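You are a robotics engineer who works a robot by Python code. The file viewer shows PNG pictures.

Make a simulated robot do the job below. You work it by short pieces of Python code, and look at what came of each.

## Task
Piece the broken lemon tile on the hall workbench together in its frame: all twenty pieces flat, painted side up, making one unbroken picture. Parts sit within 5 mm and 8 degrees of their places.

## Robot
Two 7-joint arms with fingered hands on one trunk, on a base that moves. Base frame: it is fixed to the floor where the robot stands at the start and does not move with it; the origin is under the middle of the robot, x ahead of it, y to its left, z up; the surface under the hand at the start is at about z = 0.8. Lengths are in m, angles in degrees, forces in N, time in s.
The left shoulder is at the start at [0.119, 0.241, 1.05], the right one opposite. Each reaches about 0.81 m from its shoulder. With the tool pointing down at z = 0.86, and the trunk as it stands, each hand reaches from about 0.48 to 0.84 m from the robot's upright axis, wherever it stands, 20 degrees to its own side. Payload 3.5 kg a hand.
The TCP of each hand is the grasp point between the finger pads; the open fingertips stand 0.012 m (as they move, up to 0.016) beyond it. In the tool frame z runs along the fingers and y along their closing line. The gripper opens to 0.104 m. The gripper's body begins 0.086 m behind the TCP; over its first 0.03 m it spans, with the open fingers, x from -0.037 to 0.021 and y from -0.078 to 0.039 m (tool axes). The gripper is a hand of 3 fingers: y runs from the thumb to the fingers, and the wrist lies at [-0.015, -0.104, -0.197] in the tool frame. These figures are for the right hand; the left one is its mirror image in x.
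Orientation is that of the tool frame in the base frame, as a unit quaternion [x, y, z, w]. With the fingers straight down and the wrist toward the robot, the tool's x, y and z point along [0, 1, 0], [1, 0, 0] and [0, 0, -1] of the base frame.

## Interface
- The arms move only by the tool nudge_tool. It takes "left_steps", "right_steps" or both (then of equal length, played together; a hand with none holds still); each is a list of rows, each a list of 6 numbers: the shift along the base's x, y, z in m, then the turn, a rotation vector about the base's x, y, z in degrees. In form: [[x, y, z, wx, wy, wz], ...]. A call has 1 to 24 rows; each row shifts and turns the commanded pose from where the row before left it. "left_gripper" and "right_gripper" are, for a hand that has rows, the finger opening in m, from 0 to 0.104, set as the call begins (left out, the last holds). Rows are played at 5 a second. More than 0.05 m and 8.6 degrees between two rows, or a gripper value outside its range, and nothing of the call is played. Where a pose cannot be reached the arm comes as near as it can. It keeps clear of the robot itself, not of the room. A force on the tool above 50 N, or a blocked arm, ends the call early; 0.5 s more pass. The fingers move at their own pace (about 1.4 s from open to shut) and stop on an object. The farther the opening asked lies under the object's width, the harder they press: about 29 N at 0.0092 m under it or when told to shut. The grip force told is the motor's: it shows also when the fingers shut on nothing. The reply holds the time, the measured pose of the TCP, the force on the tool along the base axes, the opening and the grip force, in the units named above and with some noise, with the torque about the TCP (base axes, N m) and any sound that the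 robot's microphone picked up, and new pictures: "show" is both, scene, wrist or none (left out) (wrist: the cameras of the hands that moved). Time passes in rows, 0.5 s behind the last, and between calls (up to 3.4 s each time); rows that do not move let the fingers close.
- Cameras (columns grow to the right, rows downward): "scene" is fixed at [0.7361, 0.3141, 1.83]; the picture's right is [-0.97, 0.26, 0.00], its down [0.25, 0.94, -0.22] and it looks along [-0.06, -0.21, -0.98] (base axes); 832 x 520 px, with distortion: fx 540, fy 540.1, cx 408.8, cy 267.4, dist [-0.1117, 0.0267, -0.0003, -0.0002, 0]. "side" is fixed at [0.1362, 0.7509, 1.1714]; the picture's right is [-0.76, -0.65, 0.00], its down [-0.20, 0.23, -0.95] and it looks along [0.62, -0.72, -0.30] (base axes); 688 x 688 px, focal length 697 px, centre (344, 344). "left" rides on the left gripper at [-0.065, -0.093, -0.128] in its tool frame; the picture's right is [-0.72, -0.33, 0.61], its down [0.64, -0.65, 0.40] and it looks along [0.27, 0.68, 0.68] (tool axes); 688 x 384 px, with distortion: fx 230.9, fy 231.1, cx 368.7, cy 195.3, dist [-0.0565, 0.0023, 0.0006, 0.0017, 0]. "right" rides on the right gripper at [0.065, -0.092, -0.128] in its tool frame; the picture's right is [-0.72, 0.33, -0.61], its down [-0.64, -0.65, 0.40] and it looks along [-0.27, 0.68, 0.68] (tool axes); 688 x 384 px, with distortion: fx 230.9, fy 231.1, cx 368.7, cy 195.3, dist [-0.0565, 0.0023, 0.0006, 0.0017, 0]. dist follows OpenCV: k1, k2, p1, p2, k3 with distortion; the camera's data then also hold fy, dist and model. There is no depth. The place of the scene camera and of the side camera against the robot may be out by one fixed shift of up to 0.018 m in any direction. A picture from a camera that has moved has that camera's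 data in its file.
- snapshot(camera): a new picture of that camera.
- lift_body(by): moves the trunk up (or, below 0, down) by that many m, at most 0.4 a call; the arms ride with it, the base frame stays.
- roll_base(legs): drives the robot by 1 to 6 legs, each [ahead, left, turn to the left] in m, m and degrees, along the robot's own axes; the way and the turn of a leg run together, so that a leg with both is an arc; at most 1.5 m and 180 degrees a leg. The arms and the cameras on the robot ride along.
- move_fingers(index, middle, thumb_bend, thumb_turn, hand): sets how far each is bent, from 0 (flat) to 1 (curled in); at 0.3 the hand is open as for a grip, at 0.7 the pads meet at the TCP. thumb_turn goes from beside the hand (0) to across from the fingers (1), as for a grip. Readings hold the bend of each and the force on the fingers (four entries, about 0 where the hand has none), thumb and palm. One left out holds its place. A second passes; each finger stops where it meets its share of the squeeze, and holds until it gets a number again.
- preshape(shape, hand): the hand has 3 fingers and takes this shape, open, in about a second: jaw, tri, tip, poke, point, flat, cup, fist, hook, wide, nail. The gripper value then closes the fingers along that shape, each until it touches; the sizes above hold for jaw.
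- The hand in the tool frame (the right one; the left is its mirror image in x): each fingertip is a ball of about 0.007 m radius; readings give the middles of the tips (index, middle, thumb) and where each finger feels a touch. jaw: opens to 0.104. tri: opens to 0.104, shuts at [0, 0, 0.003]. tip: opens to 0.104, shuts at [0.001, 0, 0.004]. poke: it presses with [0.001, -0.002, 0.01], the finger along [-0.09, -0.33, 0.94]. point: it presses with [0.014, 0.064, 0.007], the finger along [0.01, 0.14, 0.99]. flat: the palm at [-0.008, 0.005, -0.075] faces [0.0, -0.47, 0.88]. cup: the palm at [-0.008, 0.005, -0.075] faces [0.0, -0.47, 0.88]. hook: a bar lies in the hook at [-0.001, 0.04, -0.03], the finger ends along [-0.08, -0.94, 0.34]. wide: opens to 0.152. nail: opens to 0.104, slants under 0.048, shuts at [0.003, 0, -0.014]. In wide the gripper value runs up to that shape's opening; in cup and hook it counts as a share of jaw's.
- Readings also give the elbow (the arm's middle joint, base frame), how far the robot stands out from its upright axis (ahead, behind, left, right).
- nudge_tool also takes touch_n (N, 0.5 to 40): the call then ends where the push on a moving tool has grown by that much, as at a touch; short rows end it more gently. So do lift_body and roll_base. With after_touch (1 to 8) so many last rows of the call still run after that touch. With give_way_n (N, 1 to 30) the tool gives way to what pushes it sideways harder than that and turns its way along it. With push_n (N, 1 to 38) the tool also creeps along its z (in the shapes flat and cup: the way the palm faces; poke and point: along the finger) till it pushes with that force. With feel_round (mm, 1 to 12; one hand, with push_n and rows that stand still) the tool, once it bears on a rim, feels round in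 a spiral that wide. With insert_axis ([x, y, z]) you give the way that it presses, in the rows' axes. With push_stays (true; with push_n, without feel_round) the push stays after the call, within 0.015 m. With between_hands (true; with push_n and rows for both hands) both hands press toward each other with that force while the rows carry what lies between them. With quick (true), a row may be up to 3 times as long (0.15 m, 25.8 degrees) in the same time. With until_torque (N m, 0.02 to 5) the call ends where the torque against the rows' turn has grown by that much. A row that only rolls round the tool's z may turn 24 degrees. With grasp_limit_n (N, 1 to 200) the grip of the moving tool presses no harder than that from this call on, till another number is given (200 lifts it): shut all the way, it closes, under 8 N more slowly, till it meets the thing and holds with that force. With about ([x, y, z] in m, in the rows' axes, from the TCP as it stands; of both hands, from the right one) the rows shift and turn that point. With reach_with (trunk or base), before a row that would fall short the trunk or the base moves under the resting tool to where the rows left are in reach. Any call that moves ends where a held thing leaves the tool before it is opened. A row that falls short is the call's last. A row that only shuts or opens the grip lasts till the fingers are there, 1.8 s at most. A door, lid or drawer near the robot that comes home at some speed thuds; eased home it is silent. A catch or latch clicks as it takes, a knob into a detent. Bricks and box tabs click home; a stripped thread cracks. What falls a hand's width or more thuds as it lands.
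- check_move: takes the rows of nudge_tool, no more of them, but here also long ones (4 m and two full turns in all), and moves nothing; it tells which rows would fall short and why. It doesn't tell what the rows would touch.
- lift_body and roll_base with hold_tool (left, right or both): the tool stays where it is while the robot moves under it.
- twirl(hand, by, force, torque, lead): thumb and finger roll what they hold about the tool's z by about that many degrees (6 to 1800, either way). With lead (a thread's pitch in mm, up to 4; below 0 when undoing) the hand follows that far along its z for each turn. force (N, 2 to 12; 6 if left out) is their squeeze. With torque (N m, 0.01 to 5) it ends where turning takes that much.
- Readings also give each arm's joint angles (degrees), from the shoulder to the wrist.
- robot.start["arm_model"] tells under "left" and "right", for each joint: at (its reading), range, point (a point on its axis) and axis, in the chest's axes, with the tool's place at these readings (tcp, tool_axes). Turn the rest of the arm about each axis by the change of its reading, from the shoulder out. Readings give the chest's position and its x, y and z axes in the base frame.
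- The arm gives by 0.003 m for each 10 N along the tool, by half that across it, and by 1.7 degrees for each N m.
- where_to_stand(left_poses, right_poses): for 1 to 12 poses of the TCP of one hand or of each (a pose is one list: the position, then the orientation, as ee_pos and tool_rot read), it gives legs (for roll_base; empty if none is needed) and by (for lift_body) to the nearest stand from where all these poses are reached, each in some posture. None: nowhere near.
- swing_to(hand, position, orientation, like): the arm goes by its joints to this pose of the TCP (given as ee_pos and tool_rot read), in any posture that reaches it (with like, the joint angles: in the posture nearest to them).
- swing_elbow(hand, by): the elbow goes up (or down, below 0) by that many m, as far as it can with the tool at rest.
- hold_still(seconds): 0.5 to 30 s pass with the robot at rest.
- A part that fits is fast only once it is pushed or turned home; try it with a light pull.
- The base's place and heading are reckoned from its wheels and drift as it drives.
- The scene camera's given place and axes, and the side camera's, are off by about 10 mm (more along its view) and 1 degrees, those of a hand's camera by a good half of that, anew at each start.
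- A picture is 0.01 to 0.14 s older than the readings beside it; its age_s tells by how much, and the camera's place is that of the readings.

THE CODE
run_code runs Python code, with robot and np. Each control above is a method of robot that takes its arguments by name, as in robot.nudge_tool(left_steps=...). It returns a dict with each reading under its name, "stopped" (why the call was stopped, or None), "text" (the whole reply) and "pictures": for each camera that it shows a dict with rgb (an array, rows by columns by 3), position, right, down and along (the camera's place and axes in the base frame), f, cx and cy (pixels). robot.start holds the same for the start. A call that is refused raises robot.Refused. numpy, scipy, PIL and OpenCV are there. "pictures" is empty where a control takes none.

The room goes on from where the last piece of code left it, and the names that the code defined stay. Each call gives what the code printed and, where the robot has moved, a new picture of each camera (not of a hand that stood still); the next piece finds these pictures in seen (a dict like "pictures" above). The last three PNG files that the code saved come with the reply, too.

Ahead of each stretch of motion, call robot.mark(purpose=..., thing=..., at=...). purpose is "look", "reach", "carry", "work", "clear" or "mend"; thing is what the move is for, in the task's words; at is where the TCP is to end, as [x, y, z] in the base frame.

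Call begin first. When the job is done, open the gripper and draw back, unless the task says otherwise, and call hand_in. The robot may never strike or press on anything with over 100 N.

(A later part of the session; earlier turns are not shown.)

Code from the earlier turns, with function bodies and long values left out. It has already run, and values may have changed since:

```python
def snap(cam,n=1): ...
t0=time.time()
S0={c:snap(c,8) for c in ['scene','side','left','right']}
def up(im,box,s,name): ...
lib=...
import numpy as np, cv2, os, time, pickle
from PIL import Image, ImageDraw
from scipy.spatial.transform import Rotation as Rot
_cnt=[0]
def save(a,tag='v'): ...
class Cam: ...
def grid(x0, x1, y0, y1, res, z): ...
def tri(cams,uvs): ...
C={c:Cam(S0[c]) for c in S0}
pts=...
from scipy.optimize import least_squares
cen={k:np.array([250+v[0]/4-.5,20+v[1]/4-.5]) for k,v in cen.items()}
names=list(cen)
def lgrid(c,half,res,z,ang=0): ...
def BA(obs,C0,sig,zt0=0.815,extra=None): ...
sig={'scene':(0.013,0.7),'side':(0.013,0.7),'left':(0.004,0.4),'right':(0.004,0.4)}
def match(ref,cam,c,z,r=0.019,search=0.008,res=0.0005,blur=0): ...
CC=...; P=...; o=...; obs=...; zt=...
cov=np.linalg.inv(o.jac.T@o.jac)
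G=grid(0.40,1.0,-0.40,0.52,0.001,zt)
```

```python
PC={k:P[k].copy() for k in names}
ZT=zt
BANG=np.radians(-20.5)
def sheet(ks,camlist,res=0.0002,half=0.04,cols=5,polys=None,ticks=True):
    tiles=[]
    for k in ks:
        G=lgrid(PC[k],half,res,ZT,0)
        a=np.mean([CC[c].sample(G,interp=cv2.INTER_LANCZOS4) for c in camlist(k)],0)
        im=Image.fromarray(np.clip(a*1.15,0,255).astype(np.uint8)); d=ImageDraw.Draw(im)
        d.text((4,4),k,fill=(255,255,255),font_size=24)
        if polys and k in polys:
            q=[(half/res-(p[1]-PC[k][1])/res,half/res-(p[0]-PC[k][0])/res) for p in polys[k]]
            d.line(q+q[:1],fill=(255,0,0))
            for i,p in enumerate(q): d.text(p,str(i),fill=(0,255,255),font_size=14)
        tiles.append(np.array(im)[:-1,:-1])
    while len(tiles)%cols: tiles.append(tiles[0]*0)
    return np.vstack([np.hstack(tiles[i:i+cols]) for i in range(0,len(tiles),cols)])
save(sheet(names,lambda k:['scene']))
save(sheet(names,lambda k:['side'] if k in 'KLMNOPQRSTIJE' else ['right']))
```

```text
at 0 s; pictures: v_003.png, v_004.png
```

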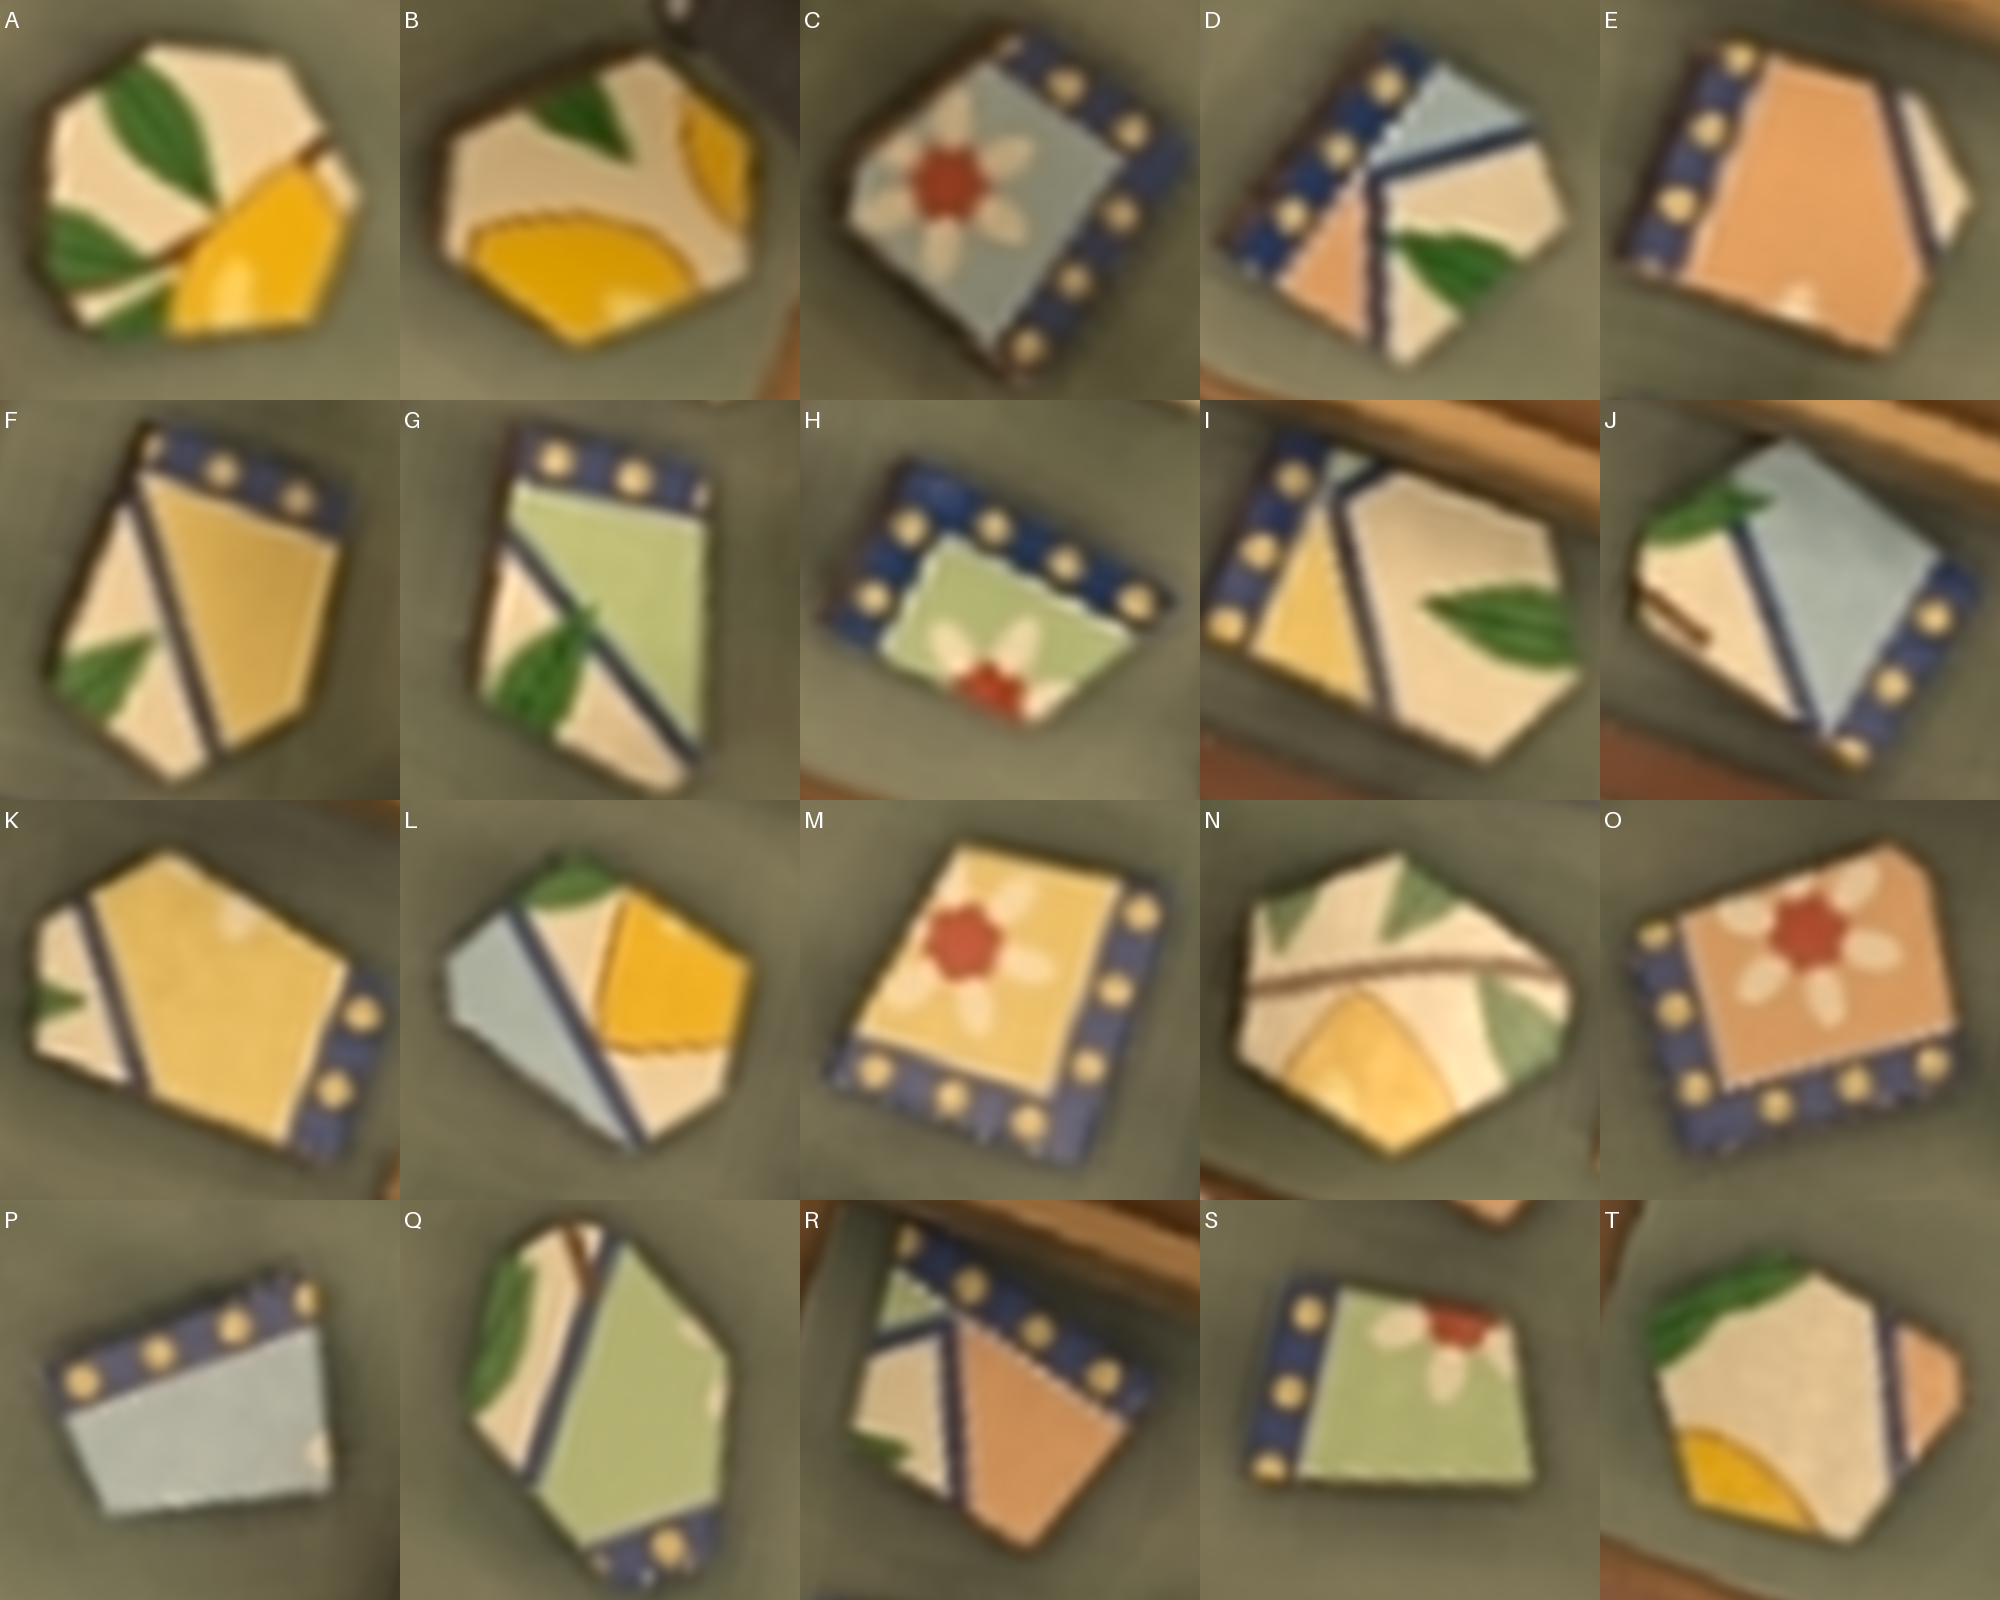

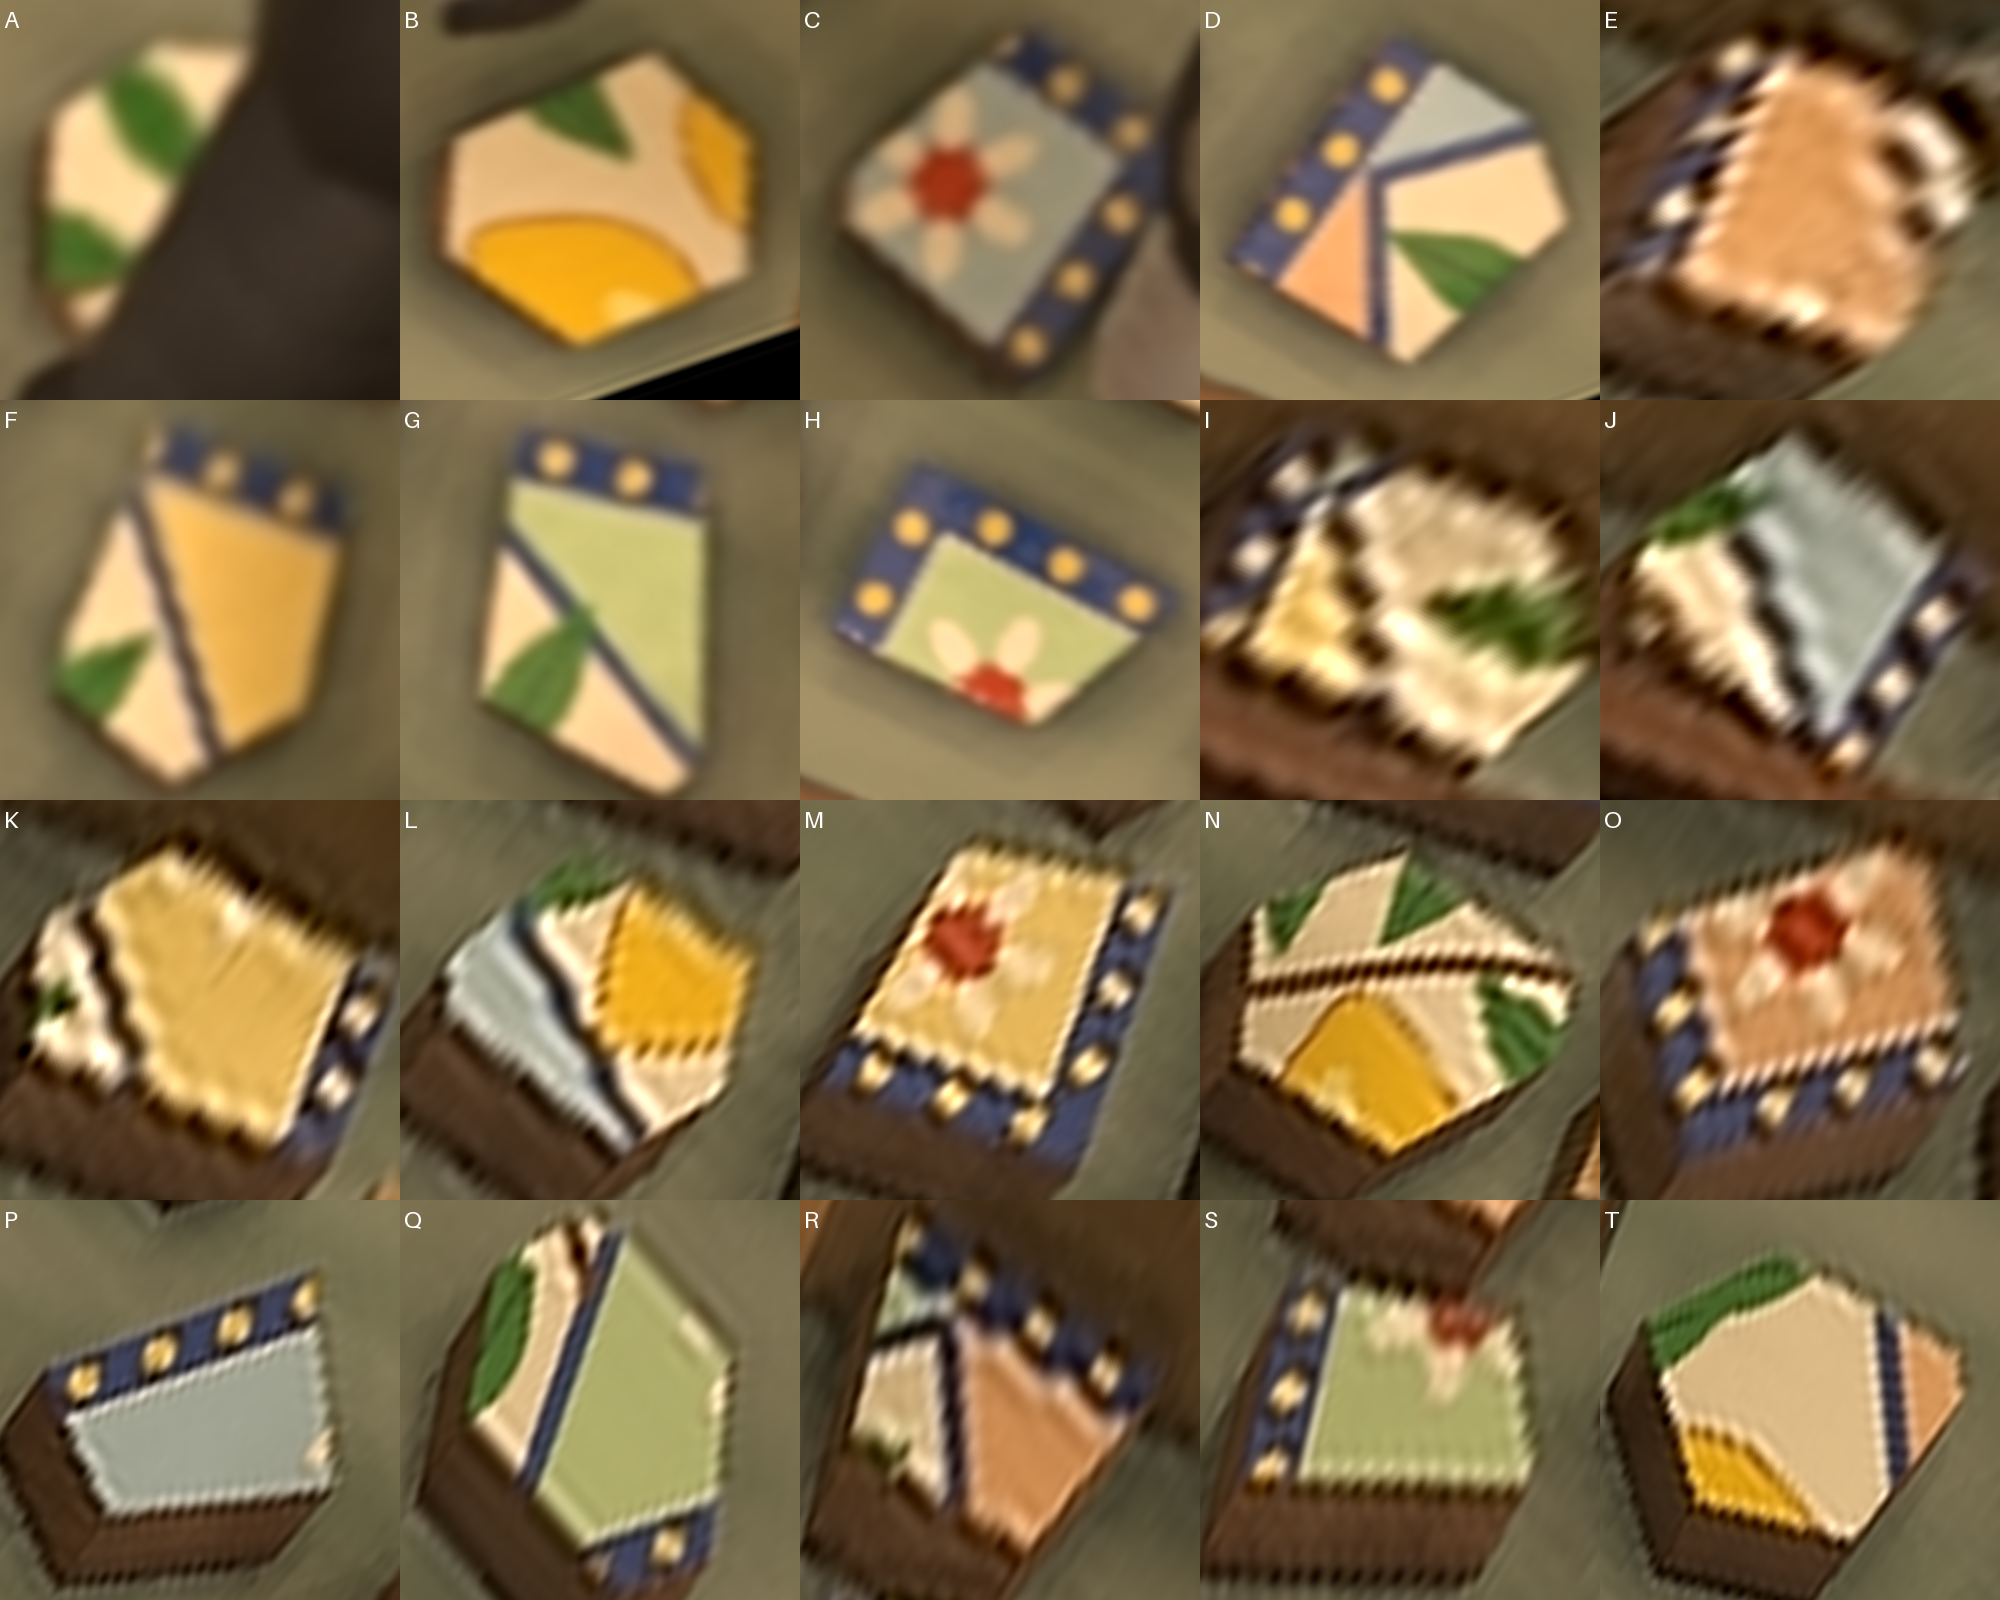

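```python
raw={'A':[(152,43),(283,61),(360,195),(313,322),(100,342),(45,275),(54,112)],
'B':[(653,52),(755,137),(748,272),(580,350),(445,255),(455,135)],
'C':[(1020,30),(1192,145),(1022,383),(846,218),(858,165)],
'D':[(1392,32),(1530,118),(1568,220),(1406,366),(1226,258)],
'E':[(1712,40),(1915,93),(1974,200),(1892,354),(1622,265)],
'F':[(155,422),(355,497),(303,710),(173,786),(52,688)],
'G':[(520,424),(708,466),(702,760),(668,798),(480,700)],
'H':[(918,456),(1182,598),(1032,725),(830,630)],
'I':[(1290,428),(1548,526),(1583,682),(1487,765),(1200,635)],
'J':[(1790,436),(1985,583),(1858,775),(1636,612),(1640,530)],
'K':[(168,848),(395,990),(333,1168),(32,1050),(38,918)],
'L':[(575,850),(752,965),(722,1095),(630,1152),(450,1018),(446,960)],
'M':[(962,843),(1170,888),(1080,1168),(826,1080)],
'N':[(1405,852),(1575,985),(1560,1058),(1393,1158),(1236,1055),(1256,905)],
'O':[(1892,842),(1928,875),(1962,1078),(1690,1158),(1630,930)],
'P':[(42,1368),(315,1270),(333,1490),(106,1516)],
'Q':[(560,1222),(615,1226),(730,1358),(715,1565),(620,1597),(468,1415),(503,1260)],
'R':[(908,1218),(1160,1385),(1028,1550),(850,1425)],
'S':[(1292,1276),(1510,1312),(1534,1482),(1246,1482)],
'T':[(1785,1255),(1958,1352),(1962,1400),(1850,1544),(1692,1500),(1644,1322)]}
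poly={}
for i,k in enumerate(names):
    a=np.array(raw[k],float)-[400*(i%5),400*(i//5)]
    poly[k]=np.c_[PC[k][0]+(200-a[:,1])*0.0002,PC[k][1]+(200-a[:,0])*0.0002]
def area(p): return 0.5*abs(np.sum(p[:,0]*np.roll(p[:,1],-1)-p[:,1]*np.roll(p[:,0],-1)))
for k in names:
    p=poly[k]; print(k,np.round(np.linalg.norm(np.roll(p,-1,0)-p,axis=1)*1000,1))
print('area',sum(area(p) for p in poly.values())*1e6)
fc=np.array([0.684,0.44/1000+0.52-0.48])
G=lgrid([0.684,0.038],0.16,0.0002,ZT,BANG)
save(CC['scene'].sample(G,interp=cv2.INTER_LANCZOS4)[150:1450]*1.3)
save(CC['right'].sample(G,interp=cv2.INTER_LANCZOS4)[150:1450]*1.2)
```

```text
A [26.4 30.9 27.1 42.8 17.3 32.6 24. ]
B [26.6 27.  37.  33.  24.1 42.9]
C [41.4 58.5 48.2 10.9 42.2]
D [32.5 21.8 43.6 42.  56.1]
E [42.  24.4 34.9 56.9 48.5]
F [42.7 43.9 30.1 31.1 57. ]
G [38.5 58.8 10.2 42.4 55.8]
H [60.  39.3 44.6 39. ]
I [55.2 32.  25.4 63.  45.1]
J [48.8 46.  55.1 16.4 35.4]
K [53.6 37.7 64.7 26.4 29.5]
L [42.2 26.7 21.6 44.9 11.6 33.9]
M [42.6 58.8 53.8 54.6]
N [43.2 14.9 38.9 37.6 30.3 31.6]
O [ 9.8 41.2 56.7 47.2 55.3]
P [58.  44.1 45.7 32.2]
Q [11.  35.  41.5 20.  47.4 31.8 13.7]
R [60.5 42.3 43.5 43. ]
S [44.2 34.3 57.6 42.2]
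T [39.7  9.6 36.5 32.8 36.9 31.2]
area 50962.07999999988
at 0 s; pictures: v_005.png, v_006.png
```

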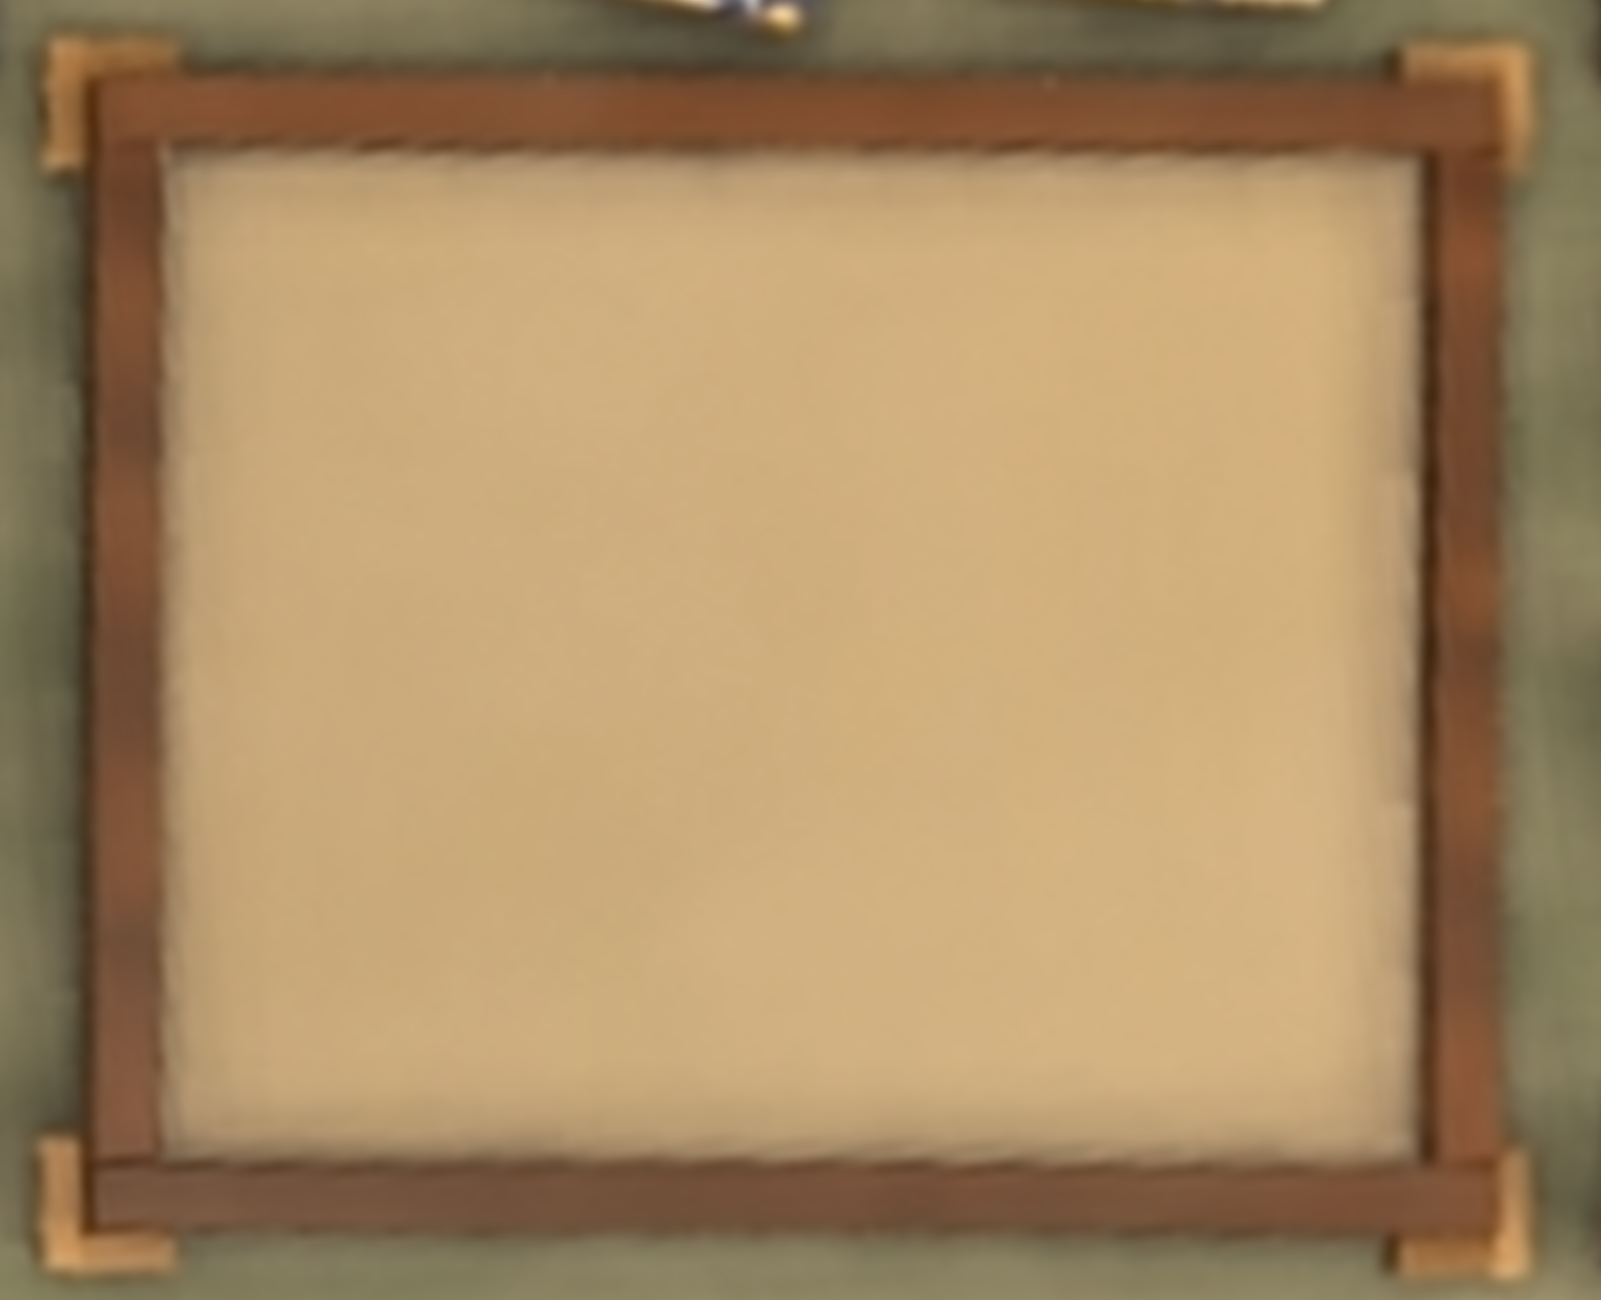

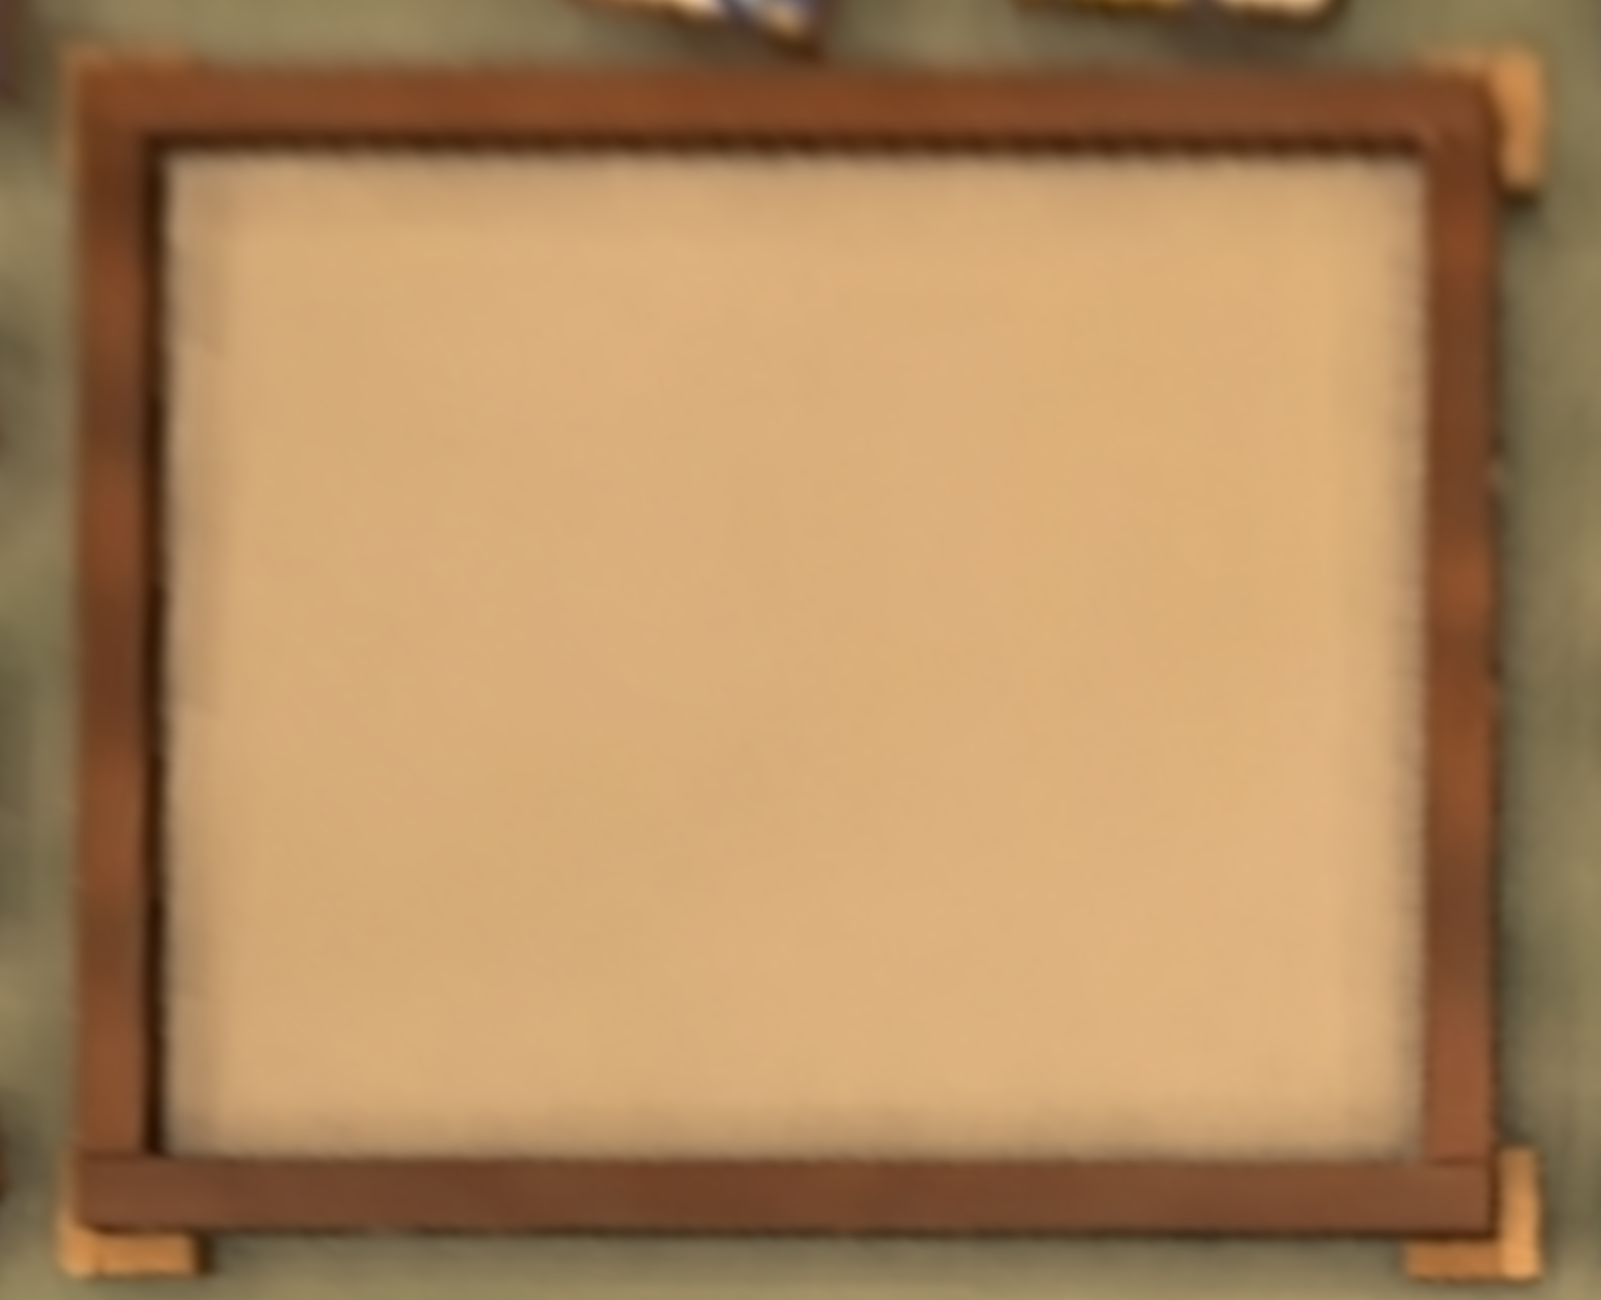

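```python
pairs='H1Q2 Q4R3 R1O1 O4E3 E0D3 D0P3 P1C4 C2J0 J2F4 F1M0 M3K0 K2I3 I0G4 G1S2 S0H2 Q1S1 Q0G2 Q6N1 T0R2 T1O0 T2E2 T3B3 T4N2 T5Q5 N3B2 N0G3 N5I1 N4A1 A0I2 A6K3 K4F2 A5F3 A4J3 A3L0 A2B1 B0L1 B5D2 B4E1 L2D1 L3P2 L4C3 L5J4'.split()
pairs=[(p[0],int(p[1]),p[2],int(p[3])) for p in pairs]
# tile frame: x away from the robot (up), y to left.  sides: outward normals
border={'top':['M2','K1','I4','G0','S3','H3'],'right':['H0','Q3','R0','O2'],'bottom':['O3','E4','D4','P0','C0'],'left':['C1','J1','F0','M1']}
sn={'top':np.array([1,0]),'right':np.array([0,-1]),'bottom':np.array([-1,0]),'left':np.array([0,1])}
def R2(a): return np.array([[np.cos(a),-np.sin(a)],[np.sin(a),np.cos(a)]])
def centroid(p):
    q=np.roll(p,-1,0); cr=p[:,0]*q[:,1]-p[:,1]*q[:,0]; return ((p+q)*cr[:,None]).sum(0)/(3*cr.sum())
loc={k:poly[k]-PC[k][:2] for k in names}
def edge(p,i): return p[i],p[(i+1)%len(p)]
pose={}
a,b=edge(loc['M'],2); th=-np.pi/2-np.arctan2(*(b-a)[::-1]); pose['M']=np.r_[np.array([0.1,0.125])-R2(th)@a,th]
def T2(ps,p): return p@R2(ps[2]).T+ps[:2]
while len(pose)<20:
    for k1,i1,k2,i2 in pairs:
        for (ka,ia,kb,ib) in [(k1,i1,k2,i2),(k2,i2,k1,i1)]:
            if ka in pose and kb not in pose:
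                a,b=edge(T2(pose[ka],loc[ka]),ia); d,c=edge(loc[kb],ib)
                if np.linalg.norm(a-b)<0.02: continue
                th=np.arctan2(*(b-a)[::-1])-np.arctan2(*(d-c)[::-1]); pose[kb]=np.r_[(a+b)/2-R2(th)@((c+d)/2),th]
def f(x):
    ps=dict(zip(names,x[:60].reshape(20,3))); W={k:T2(ps[k],loc[k]) for k in names}; r=[]
    for k1,i1,k2,i2 in pairs:
        a,b=edge(W[k1],i1); d,c=edge(W[k2],i2); t=(b-a+d-c); t/=np.linalg.norm(t); n=np.array([-t[1],t[0]])
        r+=[(a-c)@n,(b-d)@n,0.4*(a-c)@t,0.4*(b-d)@t]
    for s_,l in border.items():
        for e in l:
            for p in edge(W[e[0]],int(e[1])): r.append(p@sn[s_]-(x[60] if s_ in('top','bottom') else x[61]))
    return np.array(r)*1000
o=least_squares(f,np.r_[np.concatenate([pose[k] for k in names]),0.1,0.125])
pose=dict(zip(names,o.x[:60].reshape(20,3))); print(o.x[60:]*2,np.sqrt(np.mean(o.fun**2)),np.abs(o.fun).max())
def mosaic(res=0.0002,cam='scene'):
    G=grid(-0.11,0.11,-0.135,0.135,res,0)[...,:2]; out=np.zeros(G.shape[:2]+(3,),np.float32)
    for k in names:
        L=(G-pose[k][:2])@R2(pose[k][2]); Wp=np.dstack([L+PC[k][:2],np.full(G.shape[:2],ZT)])
        q=T2(pose[k],loc[k]); q=np.c_[(0.135-q[:,1])/res,(0.11-q[:,0])/res]
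        m=np.zeros(G.shape[:2],np.uint8); cv2.fillPoly(m,[np.round(q*16).astype(np.int32)],1,shift=4)
        out[m>0]=CC[cam].sample(Wp)[m>0]
    im=Image.fromarray(np.clip(out*1.15,0,255).astype(np.uint8)); d=ImageDraw.Draw(im)
    for k in names: d.text(((0.135-pose[k][1])/res,(0.11-pose[k][0])/res),k,fill=(255,0,255),font_size=30)
    return im
save(mosaic())
for k in names: print(k,np.round(pose[k][:2]*1000,1),round((np.degrees(pose[k][2]+BANG)+180)%360-180,1),PC[k].round(3))
```

```text
[0.20156879 0.2527666 ] 0.5328559980138354 1.6891604115414947
A [ 4.5 36.5] -36.3 [ 0.667 -0.293  0.812]
B [-32.3 -10.2] 123.7 [ 0.507 -0.281  0.812]
C [-70.2 100.9] -164.4 [ 0.598 -0.219  0.812]
D [-79.7  -0.2] 105.8 [ 0.486 -0.185  0.812]
E [-72.8 -54.5] 90.9 [ 0.746 -0.19   0.812]
F [20.7 96.8] 88.9 [ 0.669 -0.164  0.812]
G [ 70.2 -31. ] -8.6 [ 0.593 -0.135  0.812]
H [  72.7 -108.9] -83.3 [ 0.516 -0.106  0.812]
I [66.9 13.6] -86.0 [ 0.801 -0.087  0.812]
J [-21.8  97.4] -168.0 [0.834 0.007 0.812]
K [64.8 57.7] 90.6 [0.881 0.177 0.812]
L [-43.3  46.8] 3.5 [0.806 0.204 0.812]
M [ 74.6 101. ] 178.0 [0.727 0.234 0.812]
N [ 18.7 -21.1] 0.0 [0.654 0.262 0.812]
O [ -70.8 -102.1] 54.2 [0.897 0.259 0.812]
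P [-84.2  54. ] 140.2 [0.699 0.338 0.812]
Q [ 28.4 -88.3] 49.6 [0.792 0.337 0.812]
R [ -18.3 -105.8] -75.7 [0.957 0.33  0.812]
S [ 73.8 -68.3] -98.9 [0.892 0.345 0.812]
T [-16.7 -60.1] -78.0 [0.71  0.424 0.812]
at 0 s; pictures: v_007.png
```

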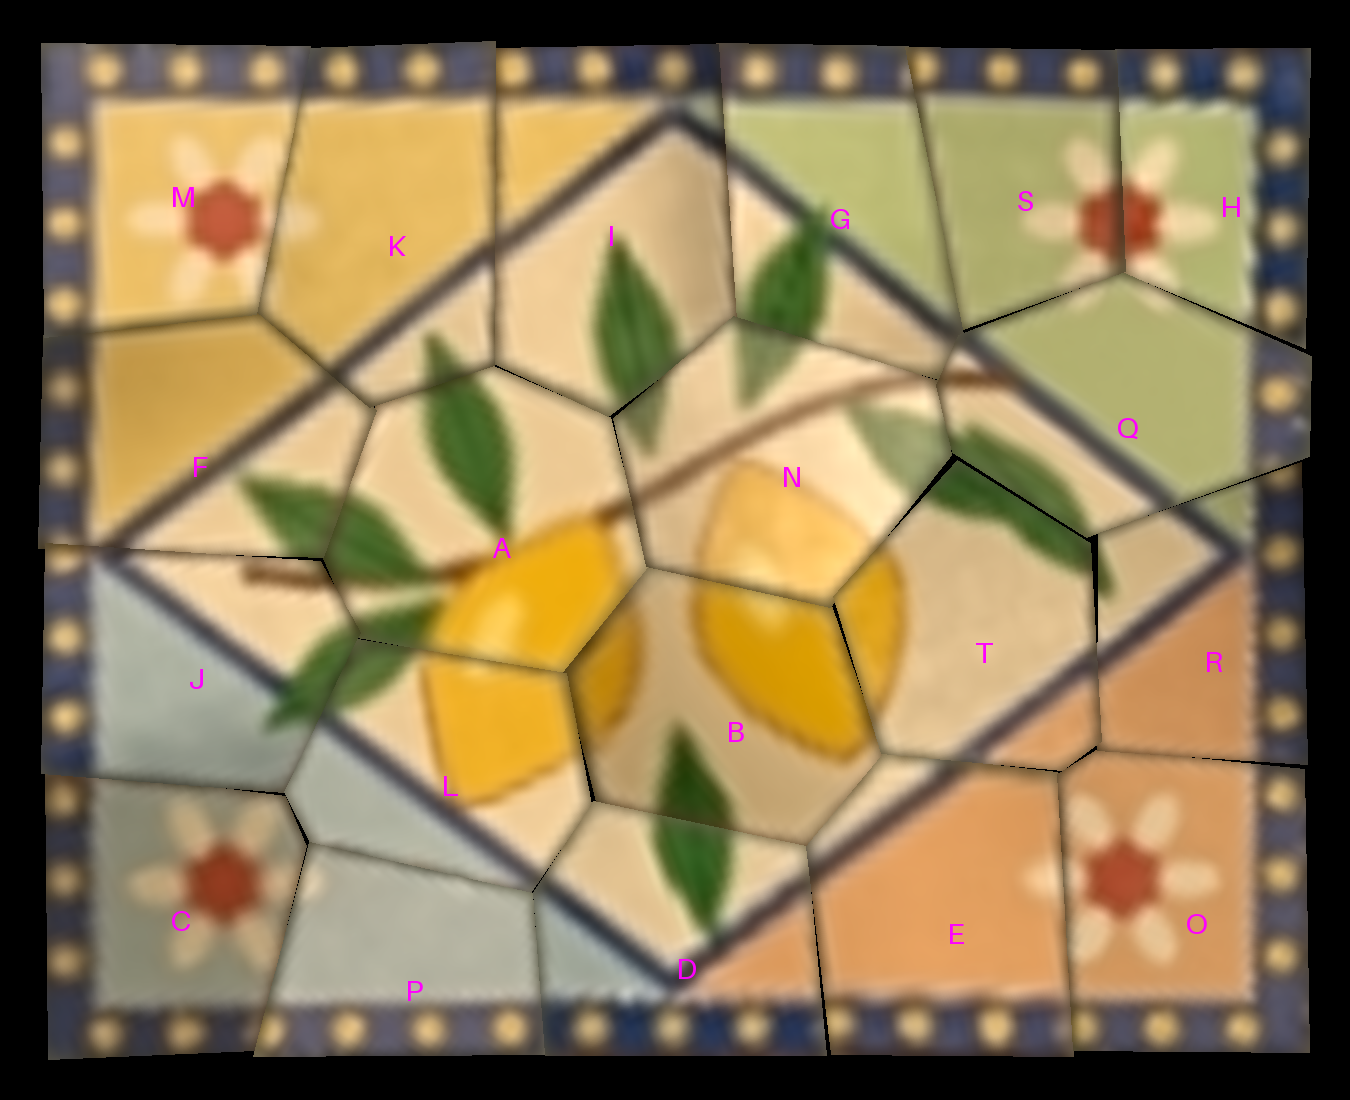

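```python
# heights: draw prisms on the side picture
def overlay(cam,lines,box,s,gain=1.5):
    x0,y0,x1,y1=box
    a=np.clip(cam.rgb[y0:y1,x0:x1]*gain,0,255).astype(np.uint8)
    im=Image.fromarray(a).resize(((x1-x0)*s,(y1-y0)*s),Image.BICUBIC); d=ImageDraw.Draw(im)
    for L,col in lines:
        L=np.asarray(L); L=np.concatenate([np.linspace(L[i],L[i+1],8) for i in range(len(L)-1)]) if len(L)>1 else L
        q=(cam.proj(L)-[x0,y0]+.5)*s
        if len(q)>1: d.line([tuple(p) for p in q],fill=col)
        else: d.ellipse([q[0][0]-3,q[0][1]-3,q[0][0]+3,q[0][1]+3],outline=col)
    return im
def ring(p,z): 
    p=np.vstack([p,p[:1]]); return np.c_[p,np.full(len(p),z)]
L=[]
for k in names: L+=[(ring(poly[k],ZT),(0,255,255)),(ring(poly[k],ZT-0.010),(255,0,0))]
save(overlay(CC['side'],L,(80,385,350,500),7))
# frame: inner corners from the top view, at a trial height
def frompix(u,v): 
    a=np.array([(800-(v+150))*0.0002,(800-u)*0.0002]); return np.array([0.684,0.038])+R2(BANG)@a
for zz in [0.004]:
    def fix(uvs,z): return np.array([CC['scene'].hit(CC['scene'].proj(np.r_[frompix(*p),ZT]),z)[:2] for p in uvs])
    inn=fix([(163,143),(1435,150),(1432,1165),(160,1160)],ZT+zz); out=fix([(95,75),(1503,82),(1500,1235),(92,1228)],ZT+zz)
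    L=[(ring(inn,ZT+zz),(0,255,255)),(ring(out,ZT+zz),(0,255,255)),(ring(inn,ZT-0.002),(255,255,0)),(ring(out,ZT-0.010),(255,0,0))]
    save(overlay(CC['side'],L,(240,325,530,440),7,2.0))
print(inn,np.linalg.norm(inn-np.roll(inn,1,0),axis=1))
```

```text
[[ 0.82326314  0.12261477]
 [ 0.73321686 -0.11424314]
 [ 0.54403429 -0.04287265]
 [ 0.63370738  0.19412479]] [0.20259583 0.25339692 0.20219741 0.25339505]
at 0 s; pictures: v_008.png
```

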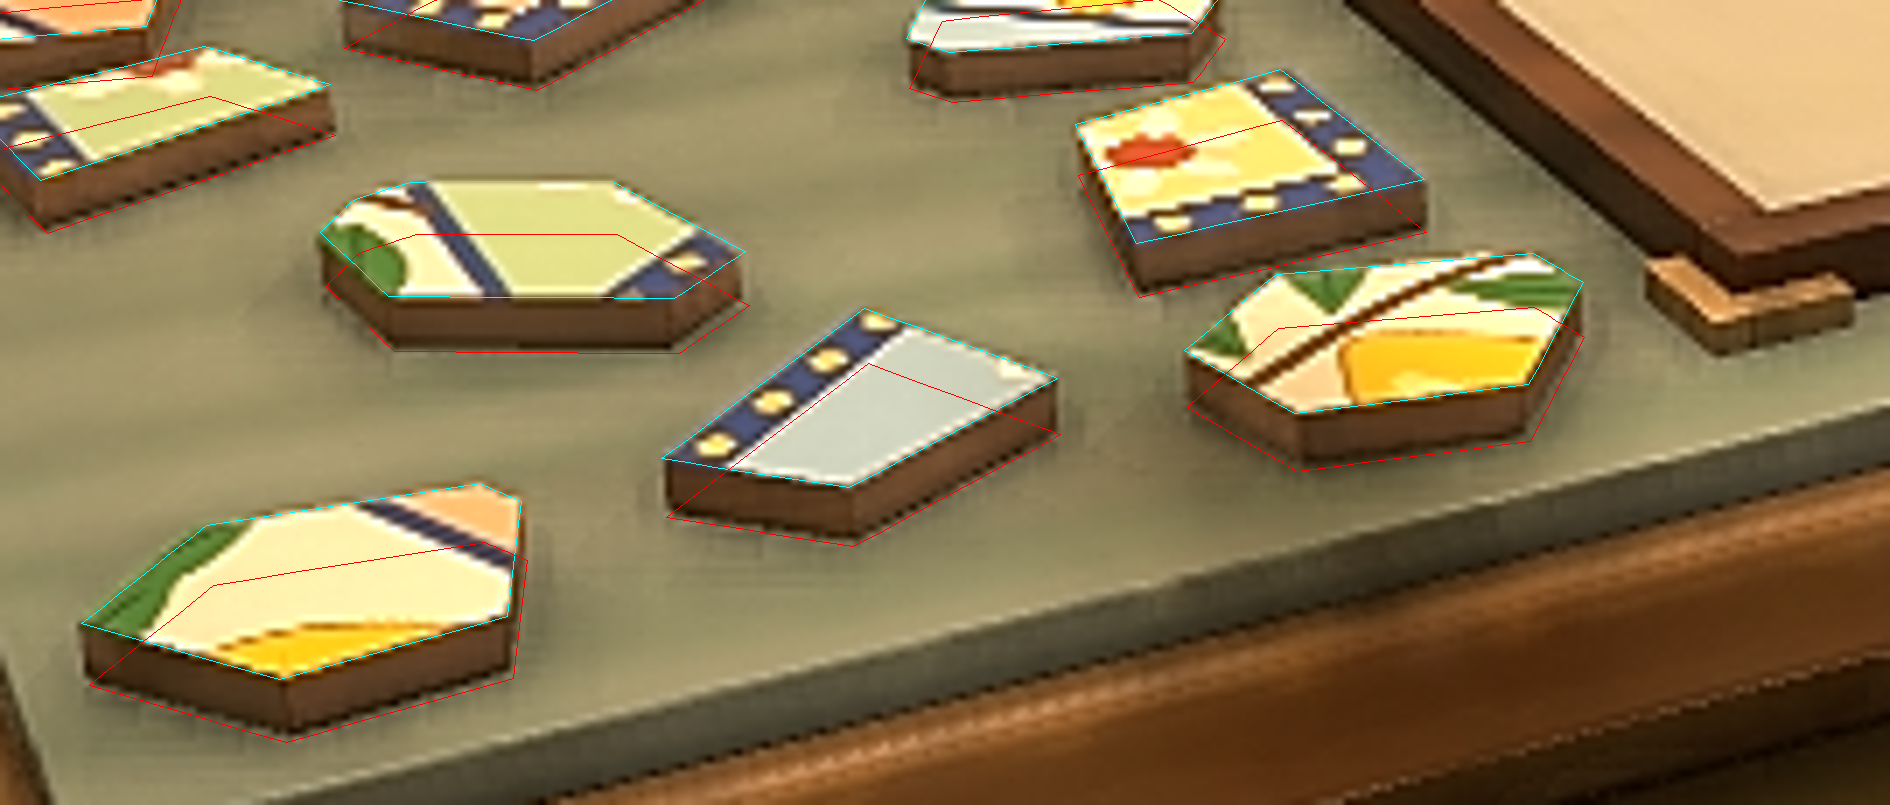

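View /workdir/runs/start0/v_009.png

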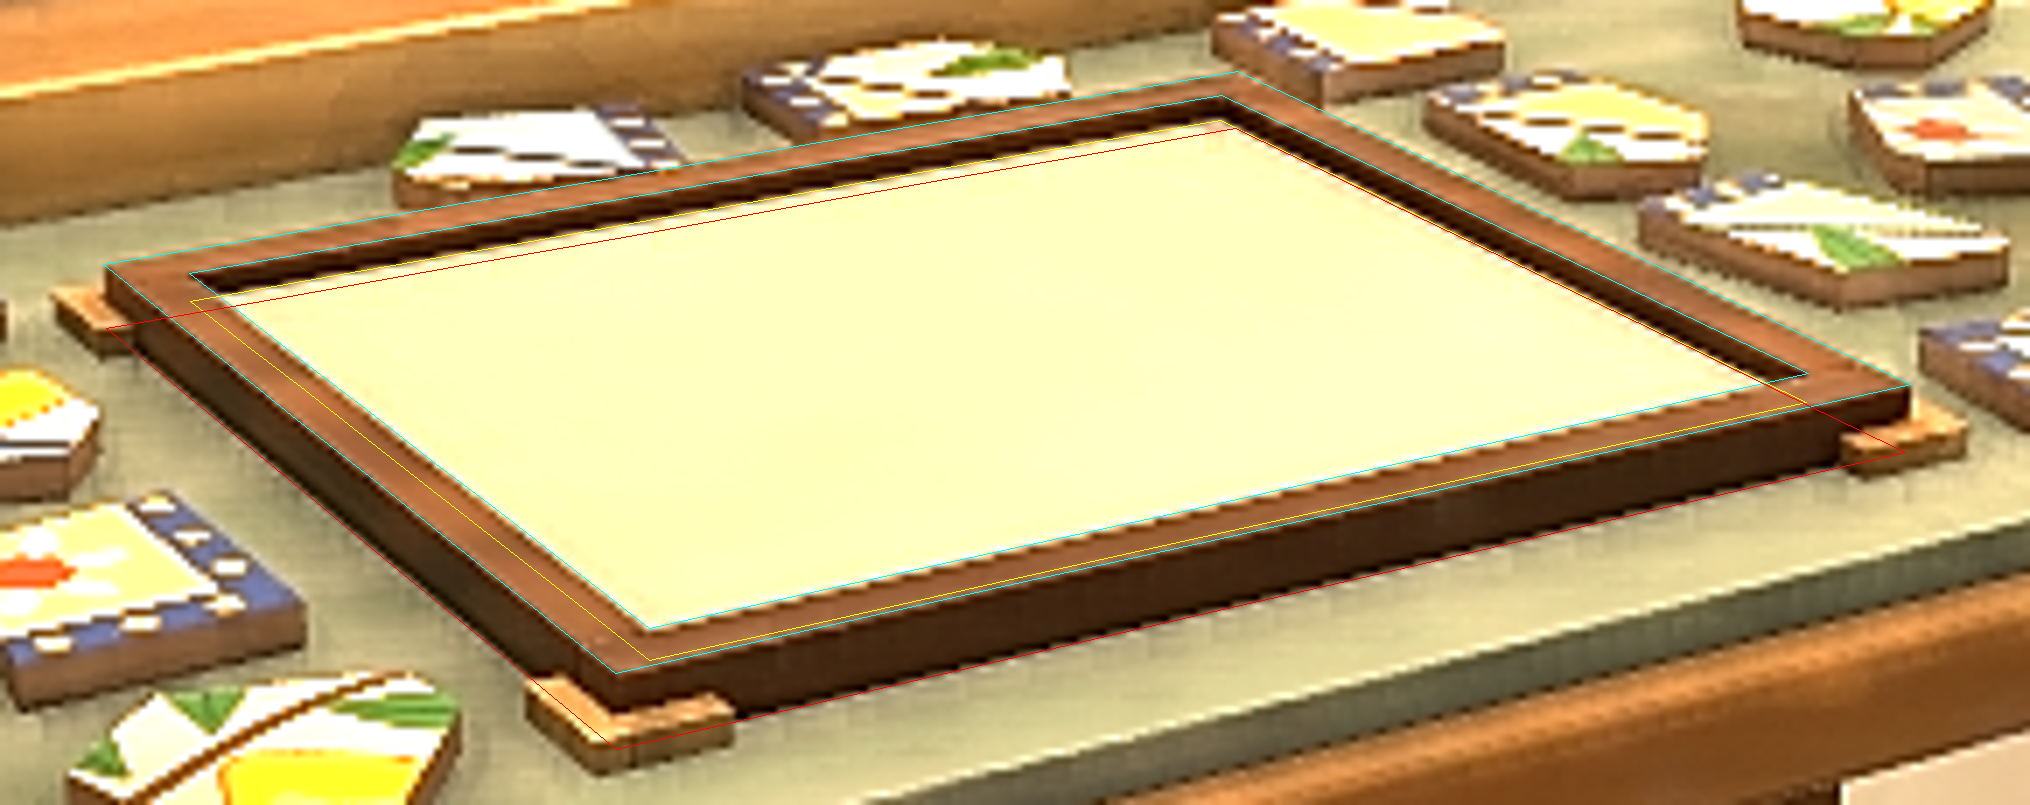

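```python
def gam(a,g=0.6): return 255*(np.clip(a,0,255)/255)**g
im=Image.fromarray(gam(CC['scene'].rgb).astype(np.uint8)).resize((832*2,520*2),Image.BICUBIC); d=ImageDraw.Draw(im)
for x in np.arange(-0.8,0.81,0.2):
    for y in np.arange(-0.6,1.01,0.2):
        u=(CC['scene'].proj([x,y,0])+.5)*2; d.ellipse([u[0]-2,u[1]-2,u[0]+2,u[1]+2],fill=(0,255,255)); d.text(tuple(u+3),'%.1f,%.1f'%(x,y),fill=(0,255,255),font_size=12)
save(im)
save(np.vstack([cv2.resize(gam(CC['left'].rgb),None,fx=2,fy=2),cv2.resize(gam(CC['right'].rgb),None,fx=2,fy=2)]))
n_=np.array([np.cos(BANG),np.sin(BANG)]); t_=np.array([-n_[1],n_[0]])
def nt(p): return np.round([p[0]*n_[0]+p[1]*n_[1],p[0]*t_[0]+p[1]*t_[1]],3)
for nm,uv,z in [('bench FL',(452,482),0.79),('bench BL',(163,446),0.79),('bench FR',(490,50),0.79),('bench BR',(245,27),0.79),('rail L',(264,441),0.825),('rail R',(330,36),0.825)]:
    print(nm,nt(CC['scene'].hit(np.array(uv,float),z)))
print('frame',nt(inn.mean(0)))
for k in names: print(k,nt(PC[k]),end='; ')
```

```text
bench FL [0.468 0.728]
bench BL [1.012 0.728]
bench FR [ 0.465 -0.17 ]
bench BR [ 1.013 -0.17 ]
rail L [0.814 0.689]
rail R [ 0.812 -0.14 ]
frame [0.626 0.277]
A [ 0.728 -0.041]; B [ 0.573 -0.085]; C [0.637 0.005]; D [ 0.52  -0.003]; E [0.765 0.083]; F [0.684 0.081]; G [0.602 0.081]; H [0.521 0.082]; I [0.781 0.199]; J [0.779 0.299]; K [0.763 0.474]; L [0.683 0.473]; M [0.599 0.473]; N [0.521 0.475]; O [0.75  0.557]; P [0.537 0.561]; Q [0.623 0.593]; R [0.781 0.644]; S [0.715 0.635]; T [0.517 0.646];
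at 0 s; pictures: v_010.png, v_011.png
```

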